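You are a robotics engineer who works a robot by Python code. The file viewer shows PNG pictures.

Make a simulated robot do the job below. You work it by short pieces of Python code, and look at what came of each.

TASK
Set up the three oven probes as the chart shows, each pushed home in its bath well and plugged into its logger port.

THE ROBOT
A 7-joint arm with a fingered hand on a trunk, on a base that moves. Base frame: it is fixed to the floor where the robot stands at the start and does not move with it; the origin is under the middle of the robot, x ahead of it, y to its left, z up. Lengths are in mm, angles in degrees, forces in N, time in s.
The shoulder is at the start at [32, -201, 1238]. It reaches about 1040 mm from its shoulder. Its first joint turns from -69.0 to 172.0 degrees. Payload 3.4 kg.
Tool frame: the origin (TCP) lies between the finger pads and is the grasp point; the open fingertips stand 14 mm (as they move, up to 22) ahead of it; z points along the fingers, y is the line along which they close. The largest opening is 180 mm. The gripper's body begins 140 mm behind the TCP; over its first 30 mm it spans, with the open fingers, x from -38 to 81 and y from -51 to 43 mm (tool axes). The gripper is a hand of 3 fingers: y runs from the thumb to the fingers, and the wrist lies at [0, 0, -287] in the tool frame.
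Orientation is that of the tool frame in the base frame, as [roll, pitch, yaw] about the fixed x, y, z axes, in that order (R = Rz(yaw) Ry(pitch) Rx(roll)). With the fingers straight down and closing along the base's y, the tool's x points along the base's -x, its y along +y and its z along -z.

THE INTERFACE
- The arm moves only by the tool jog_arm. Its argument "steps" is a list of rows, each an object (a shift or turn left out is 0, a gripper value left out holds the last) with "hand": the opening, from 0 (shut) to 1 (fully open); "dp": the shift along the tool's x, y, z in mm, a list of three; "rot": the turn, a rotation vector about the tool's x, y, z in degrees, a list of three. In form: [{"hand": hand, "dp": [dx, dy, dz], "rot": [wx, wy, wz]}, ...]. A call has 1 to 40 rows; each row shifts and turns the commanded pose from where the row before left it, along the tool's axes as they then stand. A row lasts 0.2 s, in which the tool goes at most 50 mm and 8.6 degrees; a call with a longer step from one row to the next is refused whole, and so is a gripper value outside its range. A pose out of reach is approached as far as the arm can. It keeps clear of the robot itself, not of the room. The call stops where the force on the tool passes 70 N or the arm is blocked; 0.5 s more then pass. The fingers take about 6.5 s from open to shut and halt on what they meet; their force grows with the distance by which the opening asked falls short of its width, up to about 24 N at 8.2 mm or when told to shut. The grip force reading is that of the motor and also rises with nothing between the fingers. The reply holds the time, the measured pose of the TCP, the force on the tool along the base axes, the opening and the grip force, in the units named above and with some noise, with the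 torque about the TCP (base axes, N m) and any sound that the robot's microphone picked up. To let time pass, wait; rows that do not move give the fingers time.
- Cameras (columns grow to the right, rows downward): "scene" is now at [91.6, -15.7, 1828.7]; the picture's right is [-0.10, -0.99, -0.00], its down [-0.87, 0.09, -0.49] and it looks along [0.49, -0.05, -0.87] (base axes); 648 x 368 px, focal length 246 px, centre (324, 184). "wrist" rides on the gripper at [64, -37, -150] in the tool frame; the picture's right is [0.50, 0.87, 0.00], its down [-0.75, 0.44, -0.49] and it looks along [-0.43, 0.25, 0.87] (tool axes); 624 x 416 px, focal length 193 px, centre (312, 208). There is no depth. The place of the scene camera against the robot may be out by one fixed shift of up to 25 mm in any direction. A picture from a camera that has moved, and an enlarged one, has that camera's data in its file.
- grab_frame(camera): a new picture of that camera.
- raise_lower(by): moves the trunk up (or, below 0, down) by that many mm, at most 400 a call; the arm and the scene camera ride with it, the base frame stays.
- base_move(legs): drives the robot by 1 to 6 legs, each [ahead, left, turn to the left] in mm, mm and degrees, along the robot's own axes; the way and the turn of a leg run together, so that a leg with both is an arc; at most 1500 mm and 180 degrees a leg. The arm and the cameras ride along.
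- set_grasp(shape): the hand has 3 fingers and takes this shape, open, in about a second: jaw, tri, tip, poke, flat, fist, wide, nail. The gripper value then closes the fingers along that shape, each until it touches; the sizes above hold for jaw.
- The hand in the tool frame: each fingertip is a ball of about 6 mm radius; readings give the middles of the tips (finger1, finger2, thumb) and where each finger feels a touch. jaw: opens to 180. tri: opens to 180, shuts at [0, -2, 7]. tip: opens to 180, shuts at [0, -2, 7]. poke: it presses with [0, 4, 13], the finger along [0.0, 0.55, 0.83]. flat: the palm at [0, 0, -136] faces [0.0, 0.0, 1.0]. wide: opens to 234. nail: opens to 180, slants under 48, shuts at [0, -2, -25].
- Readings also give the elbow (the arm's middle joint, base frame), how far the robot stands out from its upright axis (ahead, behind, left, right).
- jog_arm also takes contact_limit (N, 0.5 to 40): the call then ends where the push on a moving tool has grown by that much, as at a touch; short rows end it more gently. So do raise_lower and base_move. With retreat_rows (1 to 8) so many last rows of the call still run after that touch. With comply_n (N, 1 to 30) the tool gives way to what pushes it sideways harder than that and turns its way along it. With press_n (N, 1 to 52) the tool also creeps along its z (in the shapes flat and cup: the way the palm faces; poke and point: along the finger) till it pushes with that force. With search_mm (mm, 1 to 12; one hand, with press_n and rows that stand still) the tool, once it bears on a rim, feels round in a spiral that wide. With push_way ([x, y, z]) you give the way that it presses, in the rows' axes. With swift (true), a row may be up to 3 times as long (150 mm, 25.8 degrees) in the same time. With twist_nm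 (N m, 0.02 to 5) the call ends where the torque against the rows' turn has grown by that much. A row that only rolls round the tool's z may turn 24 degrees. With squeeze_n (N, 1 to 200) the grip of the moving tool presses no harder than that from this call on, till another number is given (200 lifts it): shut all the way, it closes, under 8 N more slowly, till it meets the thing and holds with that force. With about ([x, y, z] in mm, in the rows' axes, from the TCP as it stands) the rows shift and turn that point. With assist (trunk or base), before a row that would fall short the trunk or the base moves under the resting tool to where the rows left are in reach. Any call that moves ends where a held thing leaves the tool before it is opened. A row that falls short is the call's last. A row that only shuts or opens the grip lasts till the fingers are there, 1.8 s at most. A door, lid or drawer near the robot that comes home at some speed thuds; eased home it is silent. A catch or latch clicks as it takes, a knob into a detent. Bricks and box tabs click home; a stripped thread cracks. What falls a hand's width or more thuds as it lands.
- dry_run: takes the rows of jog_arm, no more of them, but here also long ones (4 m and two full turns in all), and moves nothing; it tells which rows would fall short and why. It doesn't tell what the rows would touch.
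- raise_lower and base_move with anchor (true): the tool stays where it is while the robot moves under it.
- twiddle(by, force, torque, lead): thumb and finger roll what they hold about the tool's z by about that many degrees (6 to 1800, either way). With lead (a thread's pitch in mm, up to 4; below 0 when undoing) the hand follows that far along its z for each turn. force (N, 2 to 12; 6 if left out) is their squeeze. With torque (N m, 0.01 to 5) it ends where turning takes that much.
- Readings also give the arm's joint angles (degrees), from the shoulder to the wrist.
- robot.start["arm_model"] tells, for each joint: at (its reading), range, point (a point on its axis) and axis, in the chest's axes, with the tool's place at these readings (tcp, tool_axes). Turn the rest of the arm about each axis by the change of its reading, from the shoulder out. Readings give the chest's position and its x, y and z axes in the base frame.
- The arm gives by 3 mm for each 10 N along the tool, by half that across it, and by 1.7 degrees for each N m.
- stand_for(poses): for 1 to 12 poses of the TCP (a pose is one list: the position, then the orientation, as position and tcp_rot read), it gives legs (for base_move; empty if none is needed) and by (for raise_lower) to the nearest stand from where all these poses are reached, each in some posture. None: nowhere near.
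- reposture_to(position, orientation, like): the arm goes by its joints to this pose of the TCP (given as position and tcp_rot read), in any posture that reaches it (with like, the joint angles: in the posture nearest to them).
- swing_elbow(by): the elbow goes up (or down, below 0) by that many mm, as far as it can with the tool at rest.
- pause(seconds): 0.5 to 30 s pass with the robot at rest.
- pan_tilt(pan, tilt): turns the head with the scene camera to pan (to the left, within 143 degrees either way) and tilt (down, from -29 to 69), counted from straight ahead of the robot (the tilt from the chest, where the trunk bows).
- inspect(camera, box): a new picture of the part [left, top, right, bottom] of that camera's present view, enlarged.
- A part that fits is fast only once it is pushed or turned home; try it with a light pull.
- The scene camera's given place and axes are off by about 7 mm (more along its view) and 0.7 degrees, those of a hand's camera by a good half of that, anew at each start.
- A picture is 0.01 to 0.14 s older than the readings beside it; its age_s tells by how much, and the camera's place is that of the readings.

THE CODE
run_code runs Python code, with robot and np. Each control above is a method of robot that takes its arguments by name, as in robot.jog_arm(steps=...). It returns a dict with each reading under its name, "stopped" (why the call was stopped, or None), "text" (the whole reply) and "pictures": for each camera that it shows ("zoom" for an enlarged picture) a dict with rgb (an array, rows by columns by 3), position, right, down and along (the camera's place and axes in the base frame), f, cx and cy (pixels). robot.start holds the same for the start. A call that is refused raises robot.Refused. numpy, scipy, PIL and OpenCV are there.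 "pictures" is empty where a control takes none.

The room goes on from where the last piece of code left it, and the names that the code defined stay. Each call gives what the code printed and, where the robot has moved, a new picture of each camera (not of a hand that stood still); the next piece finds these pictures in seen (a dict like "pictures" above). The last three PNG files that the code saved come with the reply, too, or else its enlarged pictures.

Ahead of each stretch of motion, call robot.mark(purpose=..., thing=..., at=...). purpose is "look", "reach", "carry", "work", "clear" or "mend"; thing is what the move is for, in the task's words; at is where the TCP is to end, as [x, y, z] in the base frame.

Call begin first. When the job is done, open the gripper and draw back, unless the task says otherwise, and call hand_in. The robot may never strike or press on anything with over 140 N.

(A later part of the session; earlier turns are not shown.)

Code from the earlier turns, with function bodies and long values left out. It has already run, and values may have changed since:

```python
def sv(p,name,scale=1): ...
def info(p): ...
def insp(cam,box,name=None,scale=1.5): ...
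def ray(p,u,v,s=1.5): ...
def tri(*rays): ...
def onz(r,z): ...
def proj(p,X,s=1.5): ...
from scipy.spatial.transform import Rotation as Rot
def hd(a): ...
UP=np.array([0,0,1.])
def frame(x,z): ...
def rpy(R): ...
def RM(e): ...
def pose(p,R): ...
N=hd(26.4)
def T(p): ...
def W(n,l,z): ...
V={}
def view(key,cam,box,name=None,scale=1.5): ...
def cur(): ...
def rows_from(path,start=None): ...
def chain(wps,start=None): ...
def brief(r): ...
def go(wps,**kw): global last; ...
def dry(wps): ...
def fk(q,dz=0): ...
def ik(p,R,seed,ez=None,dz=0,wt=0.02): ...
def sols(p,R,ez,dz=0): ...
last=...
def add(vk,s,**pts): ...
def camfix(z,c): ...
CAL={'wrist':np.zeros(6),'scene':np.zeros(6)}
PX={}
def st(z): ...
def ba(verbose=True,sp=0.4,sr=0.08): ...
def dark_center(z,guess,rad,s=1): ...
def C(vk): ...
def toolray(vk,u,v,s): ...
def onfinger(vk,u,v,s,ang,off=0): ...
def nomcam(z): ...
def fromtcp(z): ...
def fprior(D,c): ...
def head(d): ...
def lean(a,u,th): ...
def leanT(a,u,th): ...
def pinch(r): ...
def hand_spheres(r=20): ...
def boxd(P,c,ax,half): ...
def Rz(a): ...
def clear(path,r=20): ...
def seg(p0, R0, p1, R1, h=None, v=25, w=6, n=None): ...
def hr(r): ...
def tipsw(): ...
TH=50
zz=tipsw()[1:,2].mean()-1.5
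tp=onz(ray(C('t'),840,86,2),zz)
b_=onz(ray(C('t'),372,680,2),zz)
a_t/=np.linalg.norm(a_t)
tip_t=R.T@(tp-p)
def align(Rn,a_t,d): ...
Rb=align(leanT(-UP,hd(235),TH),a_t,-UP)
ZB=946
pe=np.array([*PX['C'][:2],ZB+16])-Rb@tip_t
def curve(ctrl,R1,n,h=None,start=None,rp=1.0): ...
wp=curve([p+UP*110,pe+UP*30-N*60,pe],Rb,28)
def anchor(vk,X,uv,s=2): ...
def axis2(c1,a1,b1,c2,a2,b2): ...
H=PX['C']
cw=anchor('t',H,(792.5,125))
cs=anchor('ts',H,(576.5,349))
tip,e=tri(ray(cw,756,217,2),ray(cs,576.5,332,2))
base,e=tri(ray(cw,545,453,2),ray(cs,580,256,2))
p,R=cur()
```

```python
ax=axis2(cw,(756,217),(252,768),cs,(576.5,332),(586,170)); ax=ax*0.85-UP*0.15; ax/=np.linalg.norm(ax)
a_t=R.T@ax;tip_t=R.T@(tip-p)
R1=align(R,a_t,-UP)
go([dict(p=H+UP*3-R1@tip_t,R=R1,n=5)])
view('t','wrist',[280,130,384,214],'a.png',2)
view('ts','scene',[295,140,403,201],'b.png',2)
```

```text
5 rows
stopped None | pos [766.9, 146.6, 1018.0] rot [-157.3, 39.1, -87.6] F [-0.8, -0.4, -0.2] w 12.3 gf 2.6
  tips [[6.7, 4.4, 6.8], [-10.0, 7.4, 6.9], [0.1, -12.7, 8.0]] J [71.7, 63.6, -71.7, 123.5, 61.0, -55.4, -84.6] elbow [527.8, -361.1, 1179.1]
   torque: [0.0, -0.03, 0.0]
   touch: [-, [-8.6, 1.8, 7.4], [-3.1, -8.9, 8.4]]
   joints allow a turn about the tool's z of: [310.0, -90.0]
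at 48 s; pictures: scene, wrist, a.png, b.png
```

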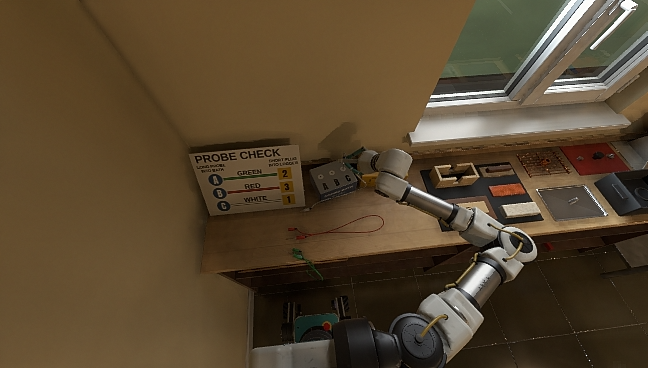

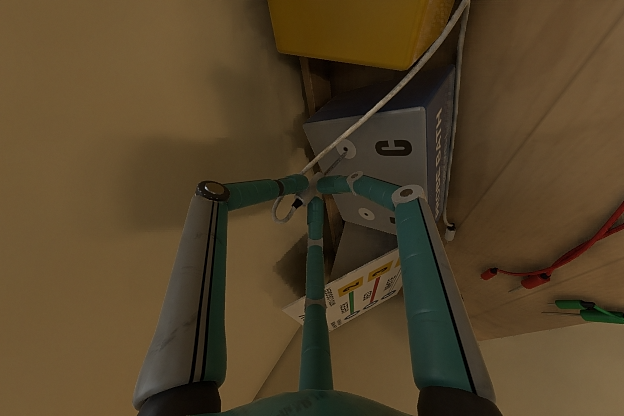

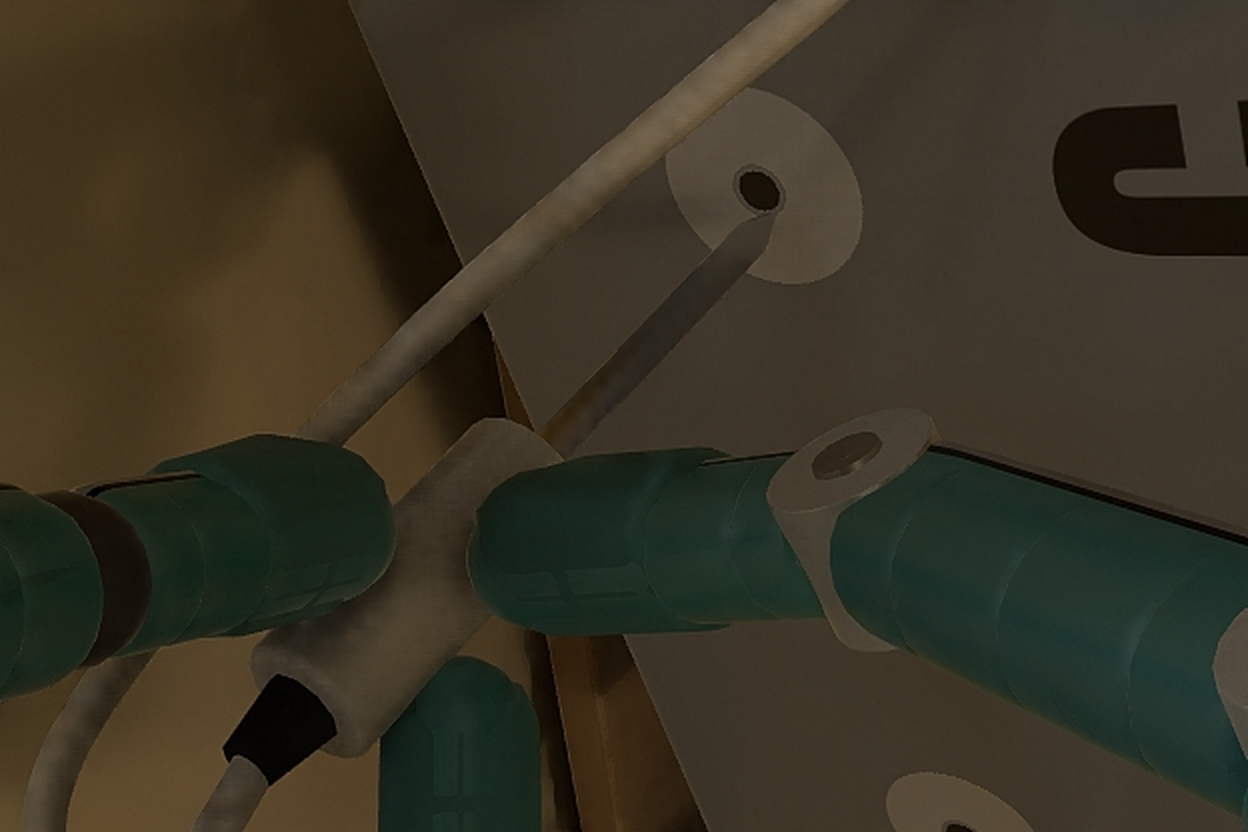

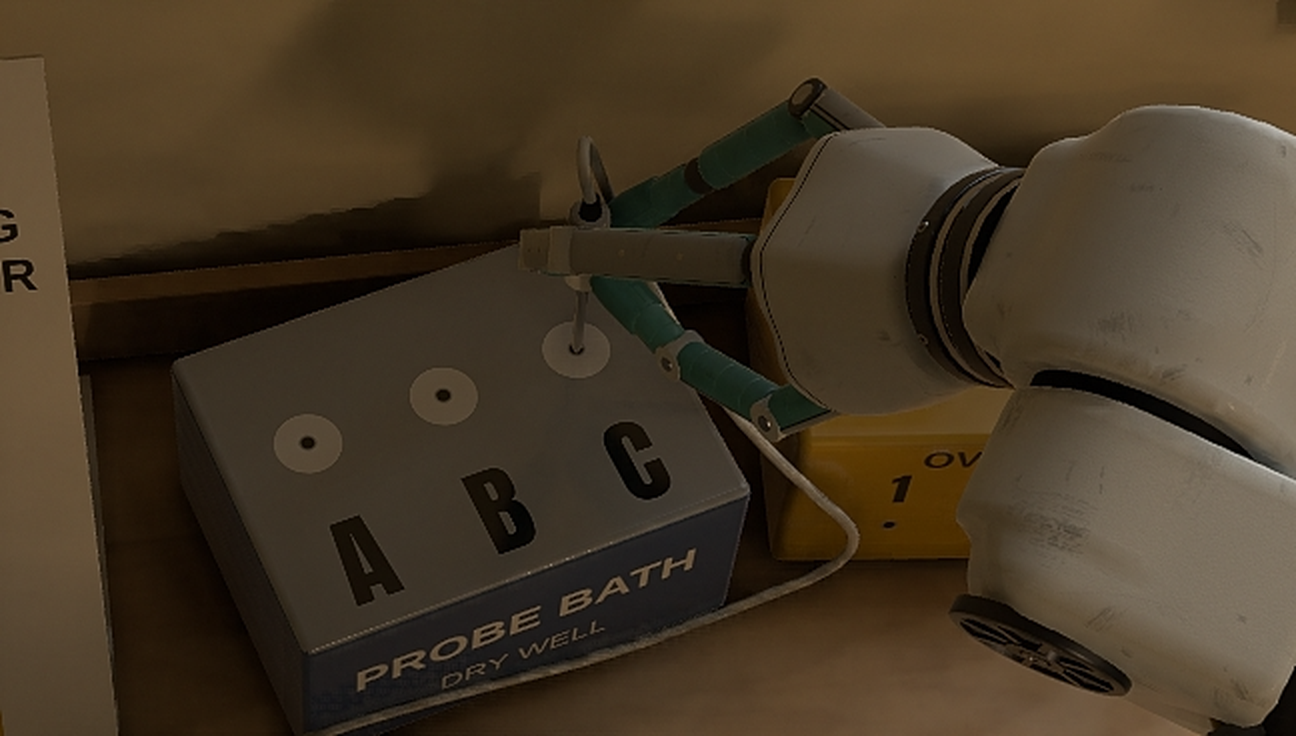

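```python
cw=anchor('t',H,(759.5,190));cs=anchor('ts',H,(576,349))
tip,e=tri(ray(cw,773,211,2),ray(cs,576.5,351.5,2));print('tip-hole',T(tip-H),e)
with np.printoptions(precision=3): print(T(axis2(cw,(773,211),(248,766),cs,(576.5,351.5),(590,208))))
p,R=cur();d=H-tip;d[2]=0
go([dict(p=p+d,R=R,n=2),dict(p=p+d,n=1)])
view('t','wrist',[280,130,384,214],'a.png',2)
view('ts','scene',[325,160,361,180],'b.png',1.5)
```

```text
tip-hole [-2.8  0.4  2.3] [0.2, 0.2]
[-0.044 -0.013 -0.999]
3 rows
stopped None | pos [771.1, 147.8, 1017.8] rot [-157.3, 38.9, -87.4] F [-0.4, 0.0, -0.8] w 11.7 gf 1.2
  tips [[6.7, 3.8, 5.7], [-10.4, 8.2, 7.3], [0.1, -12.7, 8.0]] J [71.8, 63.3, -71.7, 122.8, 61.3, -55.3, -85.1] elbow [529.8, -358.5, 1179.5]
   torque: [-0.01, 0.0, 0.03]
   touch: [-, [-8.1, 2.9, 7.9], [-2.8, -9.3, 8.1]]
   joints allow a turn about the tool's z of: [310.0, -90.0]
at 49 s; pictures: scene, wrist, a.png, b.png
```

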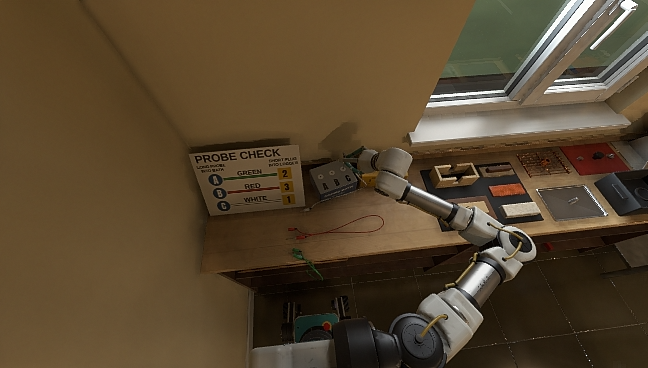

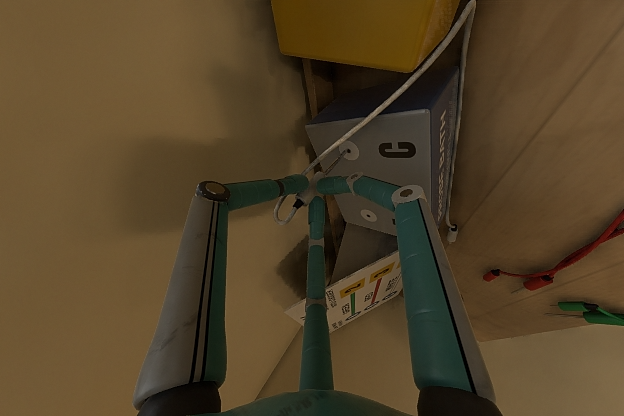

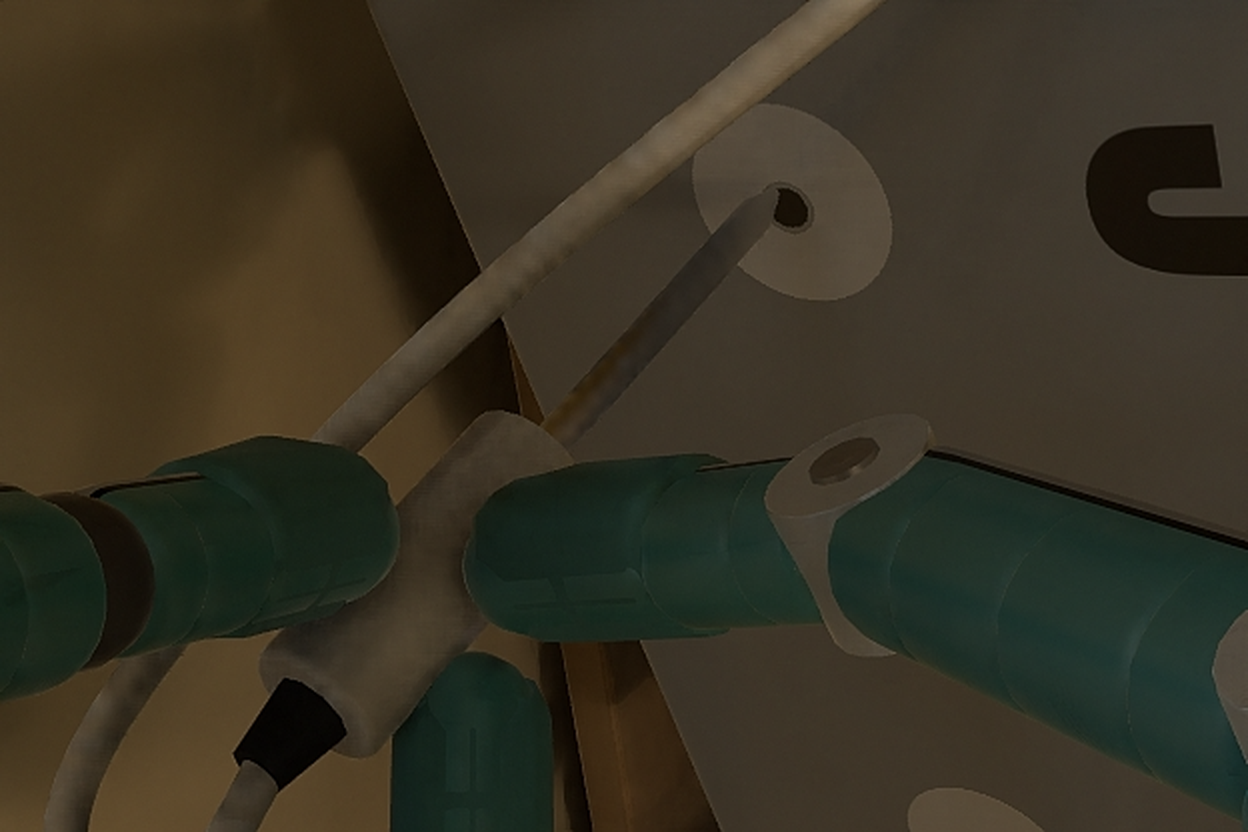

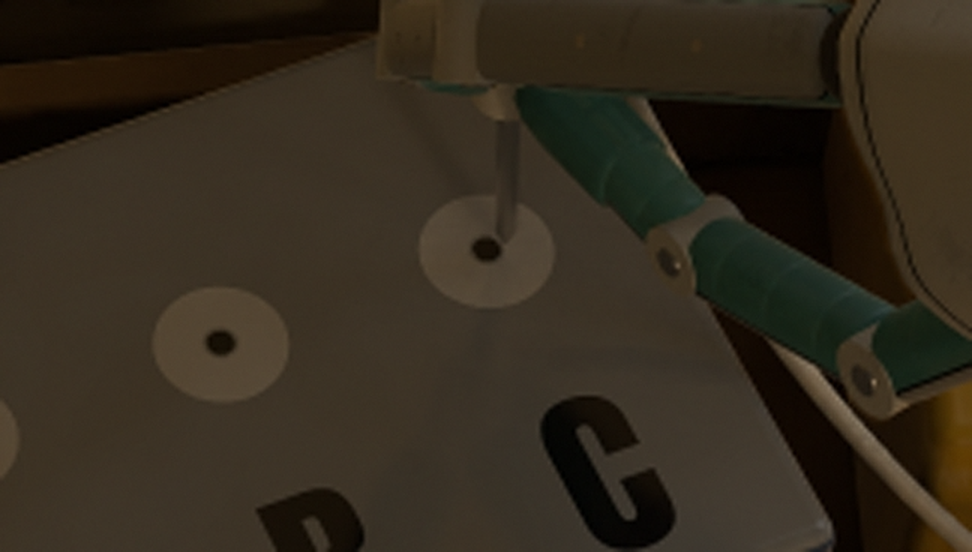

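```python
cw=anchor('t',H,(788,207));cs=anchor('ts',H,(486,249),1.5)
tip,e=tri(ray(cw,777,187,2),ray(cs,505,246,1.5));print('tip-hole',T(tip-H),e)
p,R=cur();d=H-tip;d[2]=0
go([dict(p=p+d*0.85,R=R,h=7/180,n=3),dict(p=p+d*0.85,n=2)],squeeze_n=4)
view('t','wrist',[280,130,384,214],'a.png',2)
view('ts','scene',[325,160,361,180],'b.png',1.5)
```

```text
tip-hole [ 0.1 -3.3  1.1] [0.5, 0.5]
5 rows
stopped None | pos [770.0, 150.6, 1018.3] rot [-157.3, 38.9, -87.4] F [0.5, 0.3, -0.6] w 10.0 gf 4.3
  tips [[5.5, 2.6, 5.1], [-8.9, 7.9, 7.3], [-0.2, -12.2, 7.0]] J [71.8, 63.0, -71.7, 122.9, 61.1, -55.6, -84.8] elbow [529.0, -357.0, 1176.2]
   mean force: [-0.13, 0.13, -0.13]
   torque: [-0.01, 0.06, 0.02]
   touch: [[1.9, 1.2, 9.7], [-8.2, 2.6, 7.7], [-3.5, -8.9, 9.2]]
   joints allow a turn about the tool's z of: [310.0, -90.0]
at 50 s; pictures: scene, wrist, a.png, b.png
```

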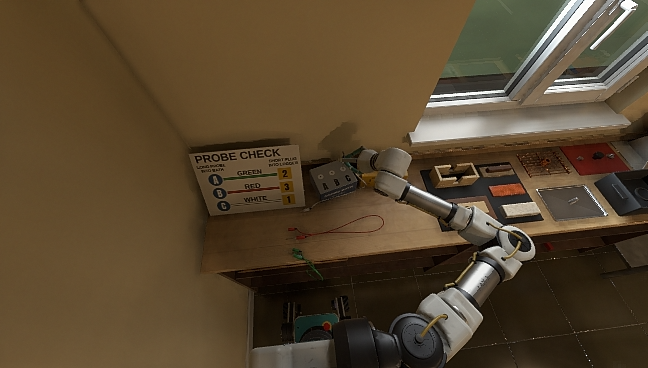

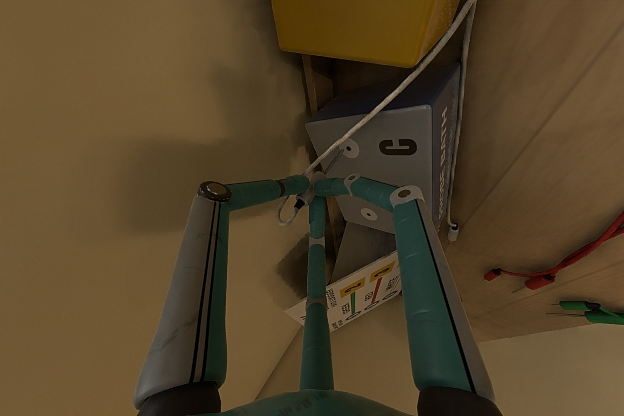

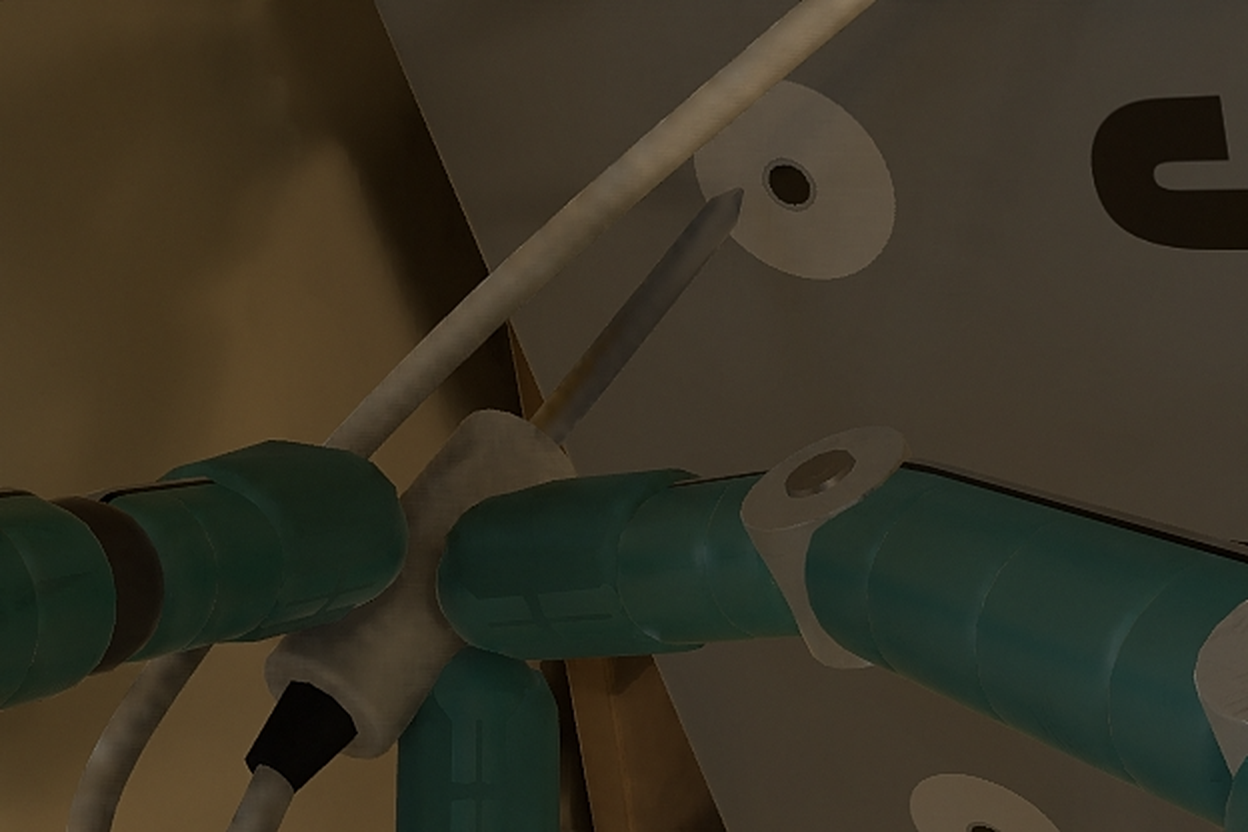

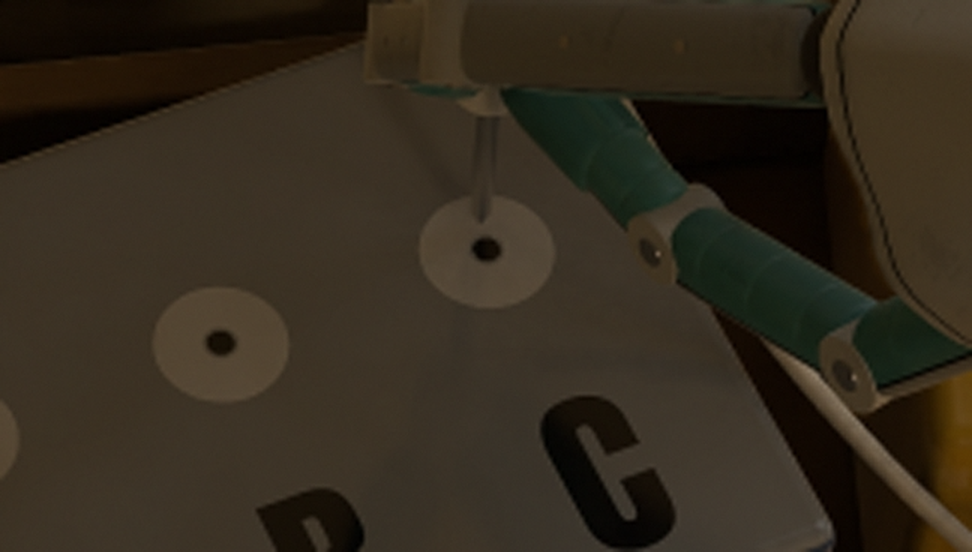

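```python
cw=anchor('t',H,(789.5,184.5));cs=anchor('ts',H,(486,249),1.5)
tip,e=tri(ray(cw,741,188,2),ray(cs,482,226,1.5));print('tip-hole',T(tip-H),e)
p,R=cur();d=H-tip;d[2]=0
go([dict(p=p+d,R=R,n=3),dict(p=p+d,n=1),dict(p=p+d-UP*5,n=5)],contact_limit=2)
view('t','wrist',[280,130,384,214],'a.png',2)
view('ts','scene',[325,160,361,180],'b.png',1.5)
```

```text
tip-hole [4.3 0.3 1.9] [0.5, 0.5]
9 rows
stopped stopped in row 9: the force on the tool changed by as much as was asked; the commanded pose now lies on the row's line, as far along as the tool got | pos [766.2, 148.6, 1013.9] rot [-157.3, 38.9, -87.5] F [-0.1, 0.1, 1.0] w 9.2 gf 4.3
  tips [[2.4, 0.8, 5.2], [-8.1, 7.3, 6.5], [-0.4, -10.9, 7.3]] J [71.1, 63.6, -71.7, 123.7, 60.3, -55.3, -84.3] elbow [525.9, -358.3, 1176.3]
   torque: [-0.01, 0.01, -0.04]
   touch: [-, [-6.5, 3.8, 8.6], [-2.5, -8.4, 8.3]]
   joints allow a turn about the tool's z of: [310.0, -90.0]
   stopped in row 9: the force on the tool changed by as much as was asked; the commanded pose now lies on the row's line, as far along as the tool got
at 53 s; pictures: scene, wrist, a.png, b.png
```

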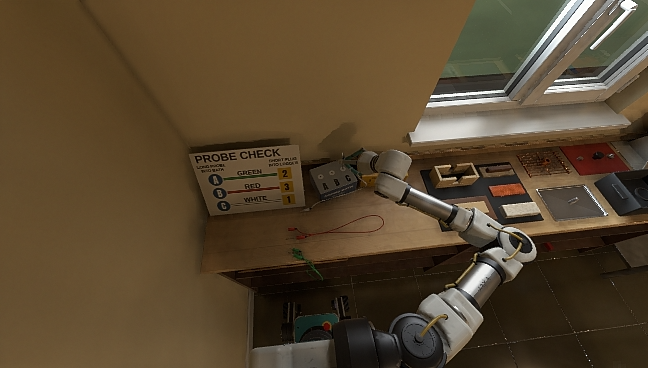

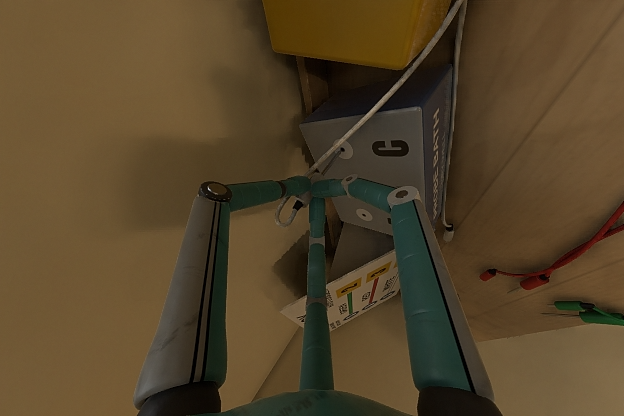

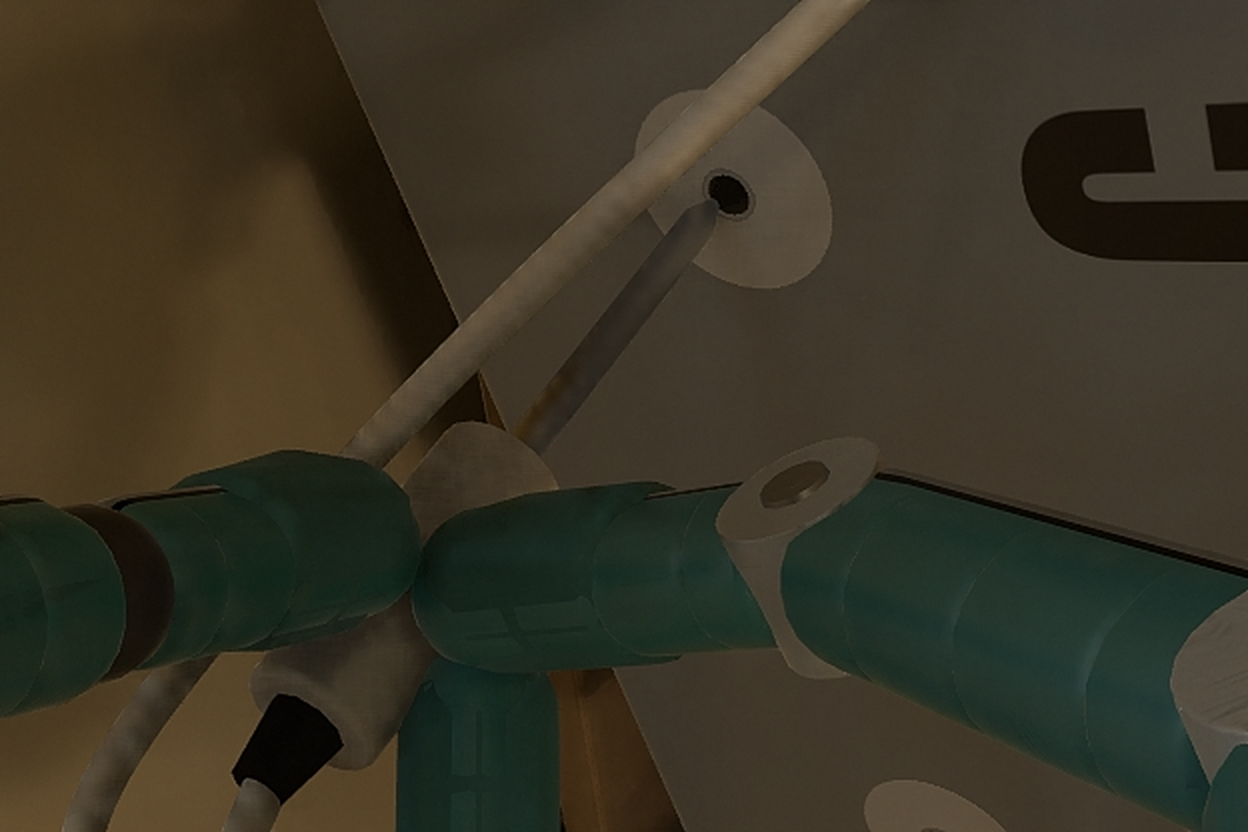

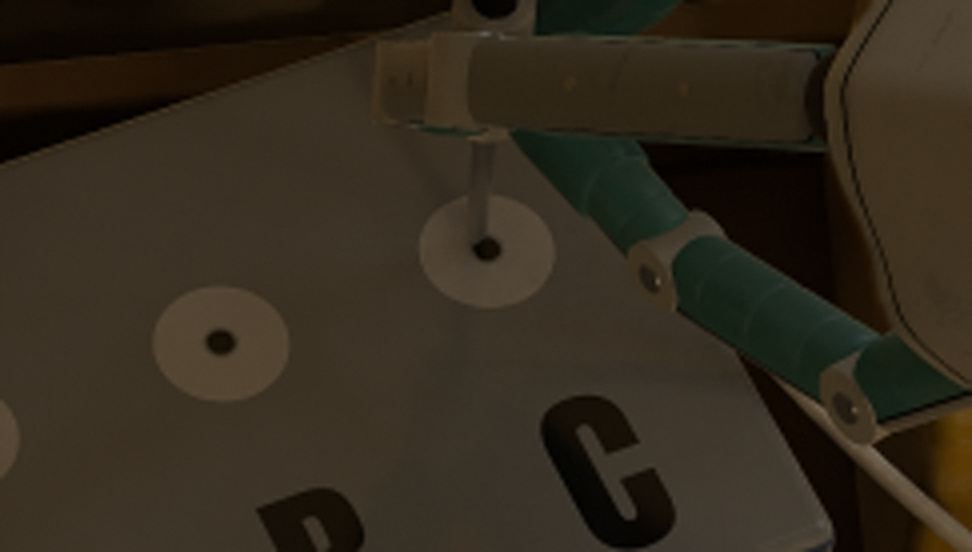

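```python
cw=anchor('t',H,(728,195));tip=onz(ray(cw,713,203,2),H[2]);print(T(tip-H))
p,R=cur();d=H-tip;d[2]=0;d=d+hd(235)*0.6
go([dict(p=p+UP*1.5+d*0.3,R=R,n=1),dict(p=p+UP*1.5+d,n=2),dict(p=p+d-UP*3,n=4),dict(p=p+d-UP*20,n=5)],contact_limit=1.5,squeeze_n=2.5)
view('t','wrist',[280,130,384,214],'a.png',2)
view('ts','scene',[295,140,403,201],'b.png',2)
```

```text
[1.9 1.6 0. ]
12 rows
stopped stopped in row 2: the held thing left the tool; the commanded pose is now the measured one | pos [765.7, 146.9, 1014.6] rot [-157.3, 38.9, -87.4] F [-0.5, -0.5, -0.1] w 7.0 gf 0.0
  tips [[7.7, 5.0, 7.1], [-7.1, 5.4, 6.7], [0.3, -9.9, 6.7]] J [71.2, 63.7, -71.6, 123.8, 60.5, -55.4, -84.3] elbow [525.6, -360.8, 1177.9]
   torque: [-0.02, 0.0, -0.02]
   joints allow a turn about the tool's z of: [310.0, -90.0]
   stopped in row 2: the held thing left the tool; the commanded pose is now the measured one
at 54 s; pictures: scene, wrist, a.png, b.png
```

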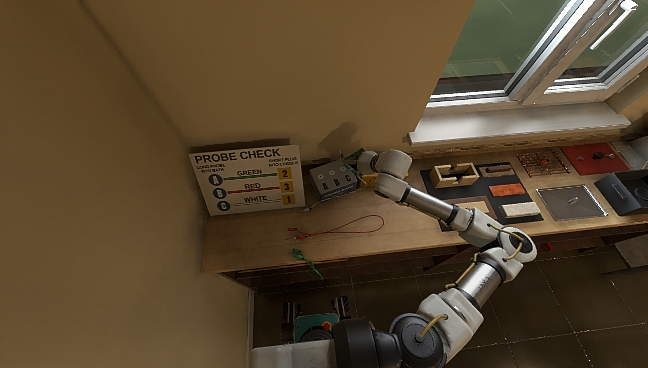

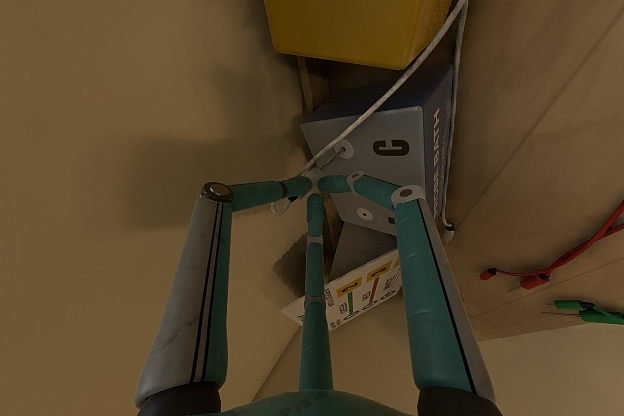

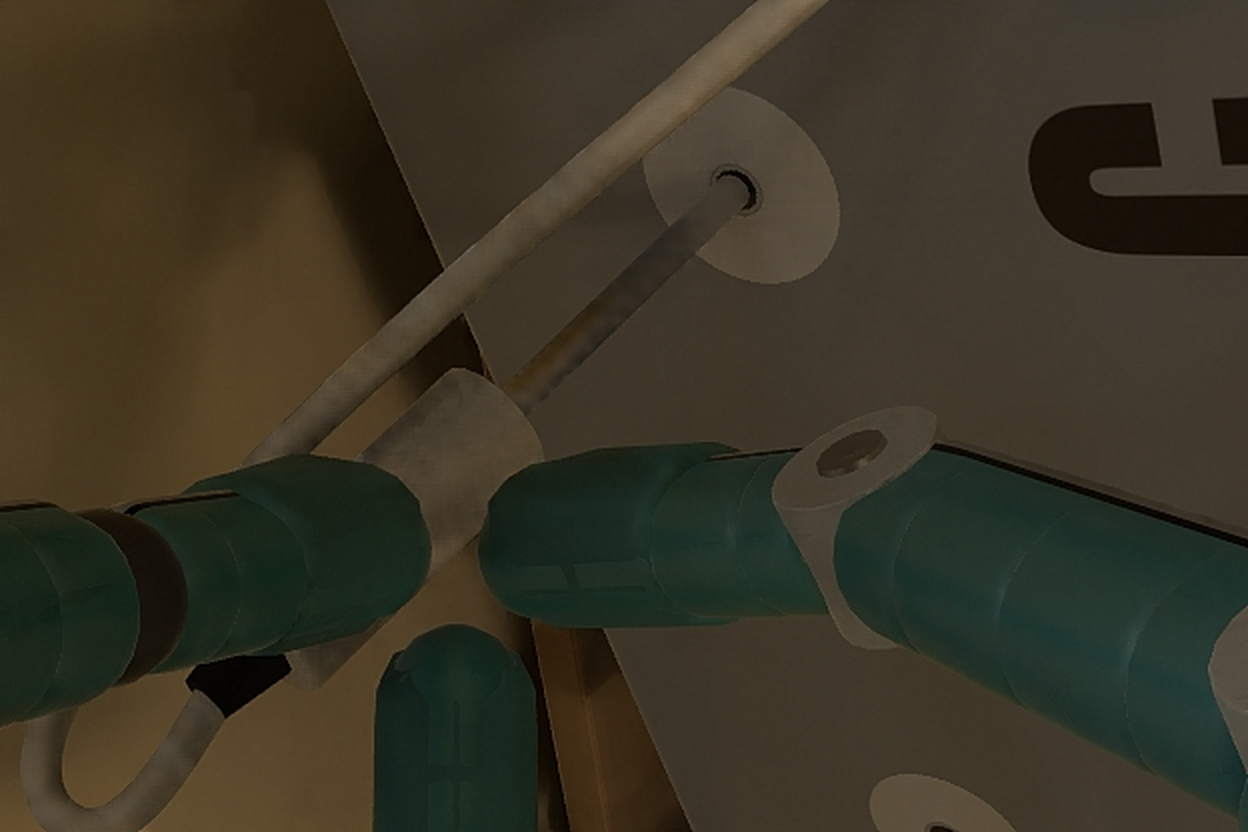

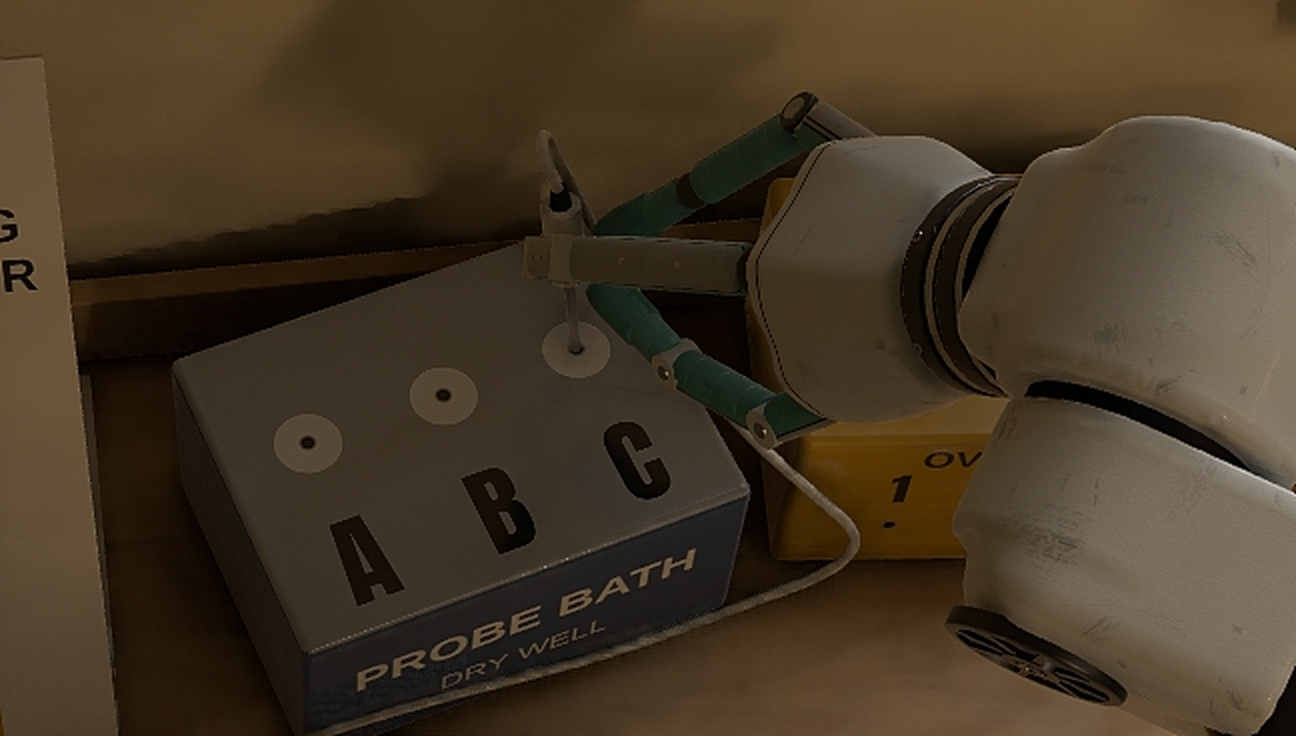

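```python
view('t2','wrist',[260,135,384,235],'a.png',2)
view('ts2','scene',[295,140,403,201],'b.png',2)
cw=anchor('t',H,(736,190));cs=anchor('ts',H,(576,349))
with np.printoptions(precision=3):
    ax=axis2(cw,(736,190),(205,700),cs,(576,349),(560,203));print(T(ax))
top,e=tri(ray(cw,205,700,2),ray(cs,559,190,2));print('relief top',T(top-H),e)
print('base',T(tri(ray(cw,505,412,2),ray(cs,569,277,2))[0]-H))
print('tips',[T(x-H) for x in tipsw()])
def match(c1,q,c2,poly,s1=2,s2=2):
    poly=np.array(poly,float);best=None
    for a,b in zip(poly[:-1],poly[1:]):
        for t in np.linspace(0,1,15):
            X,e=tri(ray(c1,*q,s1),ray(c2,*(a*(1-t)+b*t),s2))
            if best is None or e[0]<best[1]: best=(X,e[0])
    return best
for q in [(100,825),(42,750),(265,460),(450,280),(700,100)]:
    X,e=match(cw,q,cs,[(543,135),(552,140),(570,185),(590,222),(650,310),(740,430),(800,480)]);print(q,T(X-H),e)
```

```text
[-0.17  -0.123 -0.978]
relief top [13.3  9.7 79.5] [0.4, 0.4]
base [ 6.2  4.3 36.8]
tips [array([-15.1,  -5.3,  58.8]), array([-11. ,   5.3,  68.3]), array([-1.9, -9.1, 68.2])]
(100, 825) [13.4 10.7 96.1] 0.1
(42, 750) [27.9 13.9 90.7] 0.0
(265, 460) [20.8 -0.6 57.7] 0.2
(450, 280) [  7.8 -13.8  39.1] 0.3
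(700, 100) [-12.7 -29.2  24.3] 0.7
at 54 s; pictures: a.png, b.png
```

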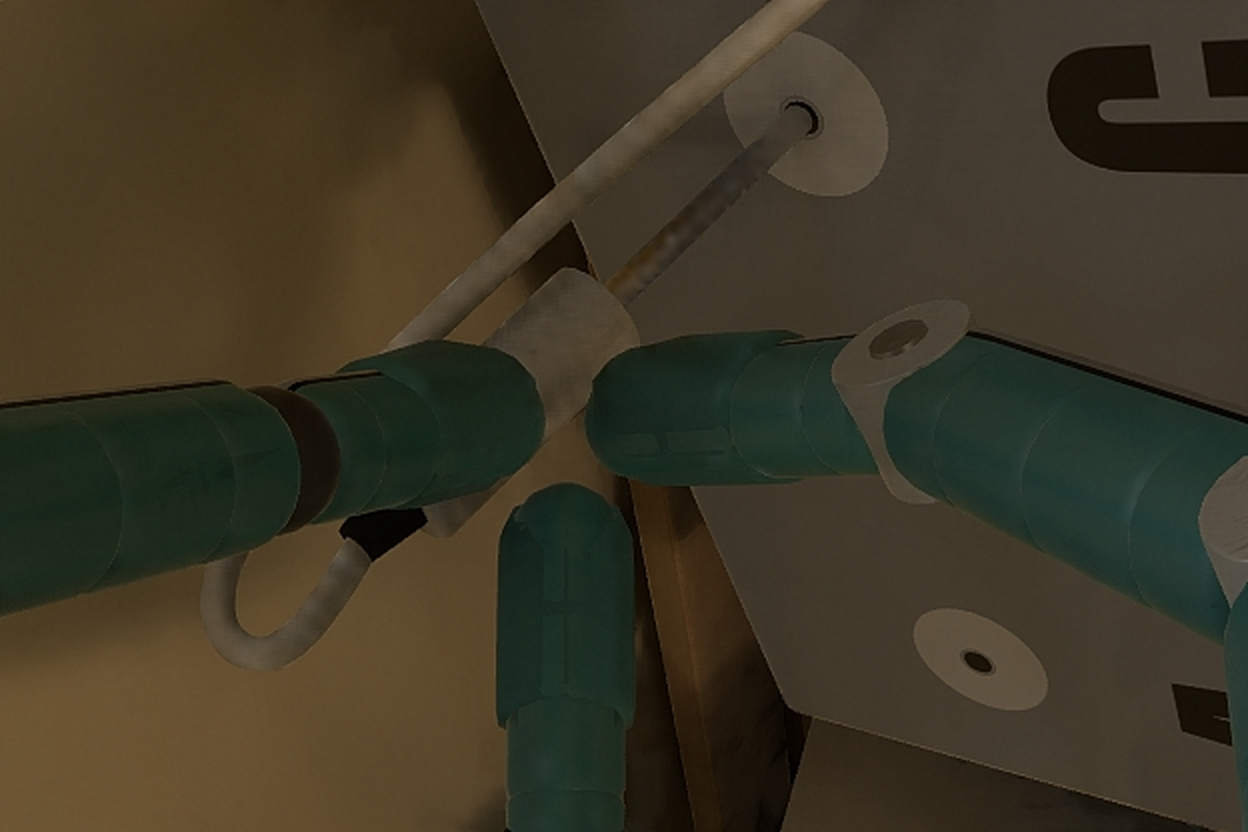

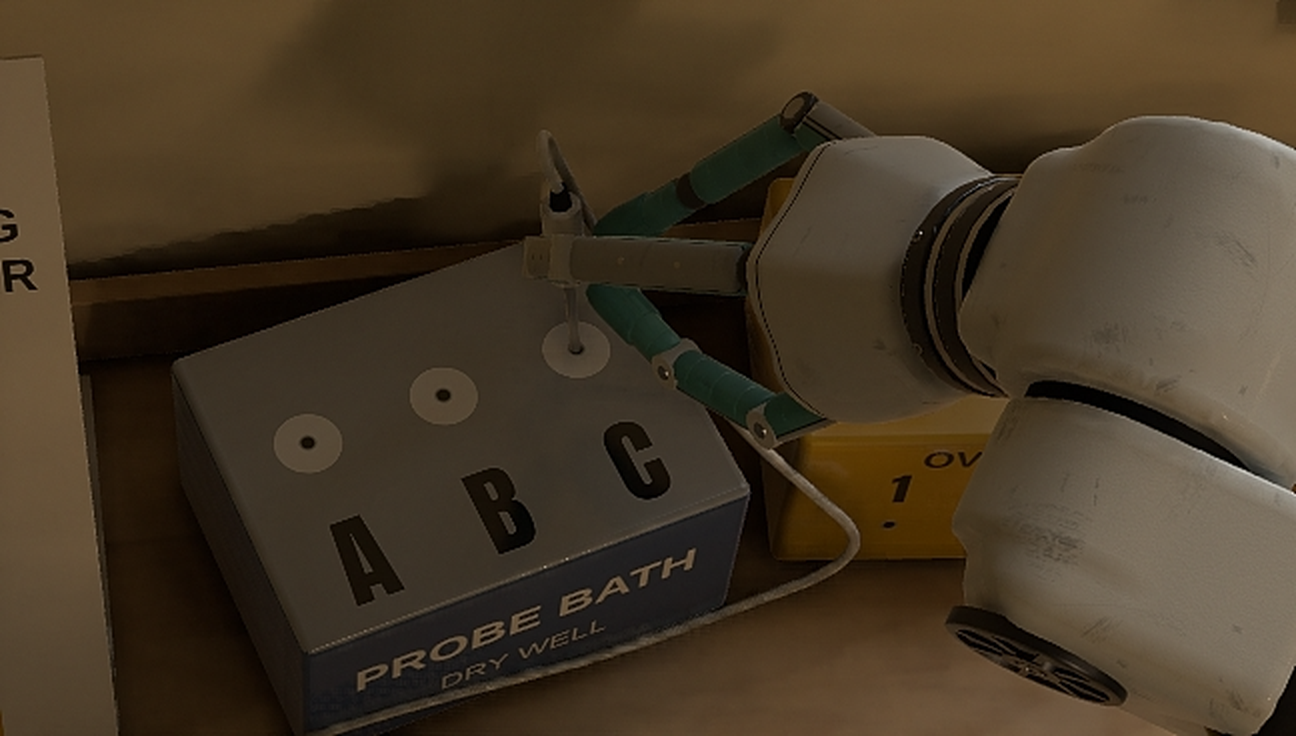

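```python
def to_reading(c,X):
    # place of X in the frame of the TCP readings, by way of the wrist camera's mount
    ct=camfix(nomcam(c),CAL['wrist']);Rc=np.column_stack([c['right'],c['down'],c['along']]);Rt=np.column_stack([ct['right'],ct['down'],ct['along']])
    return c['tcp']+c['R']@(ct['position']+Rt@Rc.T@(X-c['position']))
Hr=to_reading(cw,H);print(Hr-H)
G=Hr-ax*62
def perp(v,a): v=v-a*(v@a);return v/np.linalg.norm(v)
C7=np.array([0,0,7.])
def gp(uh,th,back):
    u=perp(hd(uh),ax);R=leanT(ax,u,th);return dict(p=G+u*back-R@C7,R=R)
wp=[dict(gp(215,55,27),h=28/180,n=6),dict(gp(190,66,17),n=6),dict(gp(188,68,0),n=6)]
path=chain(wp);print(clear(path))
cab=[Hr+W(*x) for x in [(13.3,9.7,79.5),(13.4,10.7,96),(21,13,100),(27.9,13.9,90.7),(20.8,-.6,57.7),(7.8,-13.8,39),(-12.7,-29,24)]]
def dens(P): return np.array([a*(1-t)+b*t for a,b in zip(P[:-1],P[1:]) for t in np.linspace(0,1,10)])
def near(path,P,rad,r=20):
    S=hand_spheres(r);return np.array([(np.linalg.norm((p+S[:,:3]@R.T)[:,None]-P[None],axis=2)-S[:,3:4]-rad).min() for p,R,h in path])
print(near(path,dens(cab),2));print(near(path,dens([Hr-ax*38,Hr-ax*70]),6.4))
dry(wp);print(ik(wp[-1]['p'],wp[-1]['R'],last['joint angles']))
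```

```text
[ 0.7  0.3 -1.3]
{'table': (127.6, 0, 0), 'bath': (42.8, 0, 0), 'logger': (68.0, 0, 4), 'wall': (14.2, 17, 24), 'chart': (68.4, 17, 47)}
[17.  17.3 17.9 18.7 19.4 19.9 18.5 17.3 16.4 15.9 15.8 15.2 13.6 11.7  9.9  8.3  7.1  6.3]
[11.4 11.4 11.5 11.7 12.1 12.7 10.7  9.   7.7  6.8  6.2  6.1  5.1  4.4  4.3  4.7  5.5  5.7]
every row is in reach
fingertips at the last pose, as now bent (base frame): [[772.0, 168.0, 1002.0], [784.0, 179.0, 1005.0], [787.0, 162.0, 1008.0]]
(array([  88.2,   29.9,  -80.6,   93.8,   70.1, -104.5,  -43.3]), np.float64(0.009322866397140963), array([ 474.2, -393.3, 1219.1]))
at 54 s; pictures: scene, wrist
```

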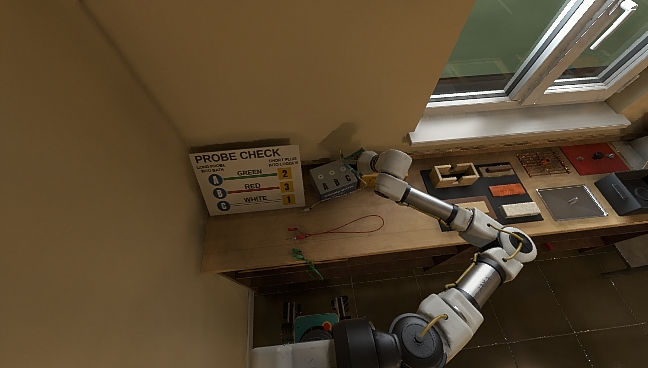

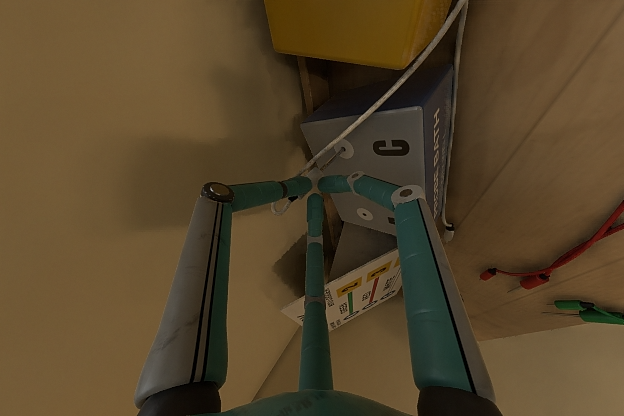

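```python
robot.mark(purpose='mend',thing='white probe',at=wp[-1]['p'].tolist())
go(wp);print(wp[-1]['p'])
view('t','wrist',[270,135,384,225],'a.png',2)
view('ts','scene',[295,140,403,201],'b.png',2)
```

```text
18 rows
stopped None | pos [780.3, 171.3, 1010.9] rot [-163.9, 8.0, -139.7] F [-0.2, -1.1, 0.1] w 28.0 gf 0.1
  tips [[18.0, 10.0, 7.8], [-18.1, 9.5, 7.4], [0.5, -21.0, 7.0]] J [92.1, 30.5, -85.4, 95.0, 73.3, -101.8, -41.2] elbow [598.5, -146.4, 1234.3]
   torque: [0.0, -0.01, 0.0]
   joints allow a turn about the tool's z of: [220.0, -130.0]
[ 779.8  170.3 1010.3]
at 58 s; pictures: scene, wrist, a.png, b.png
```

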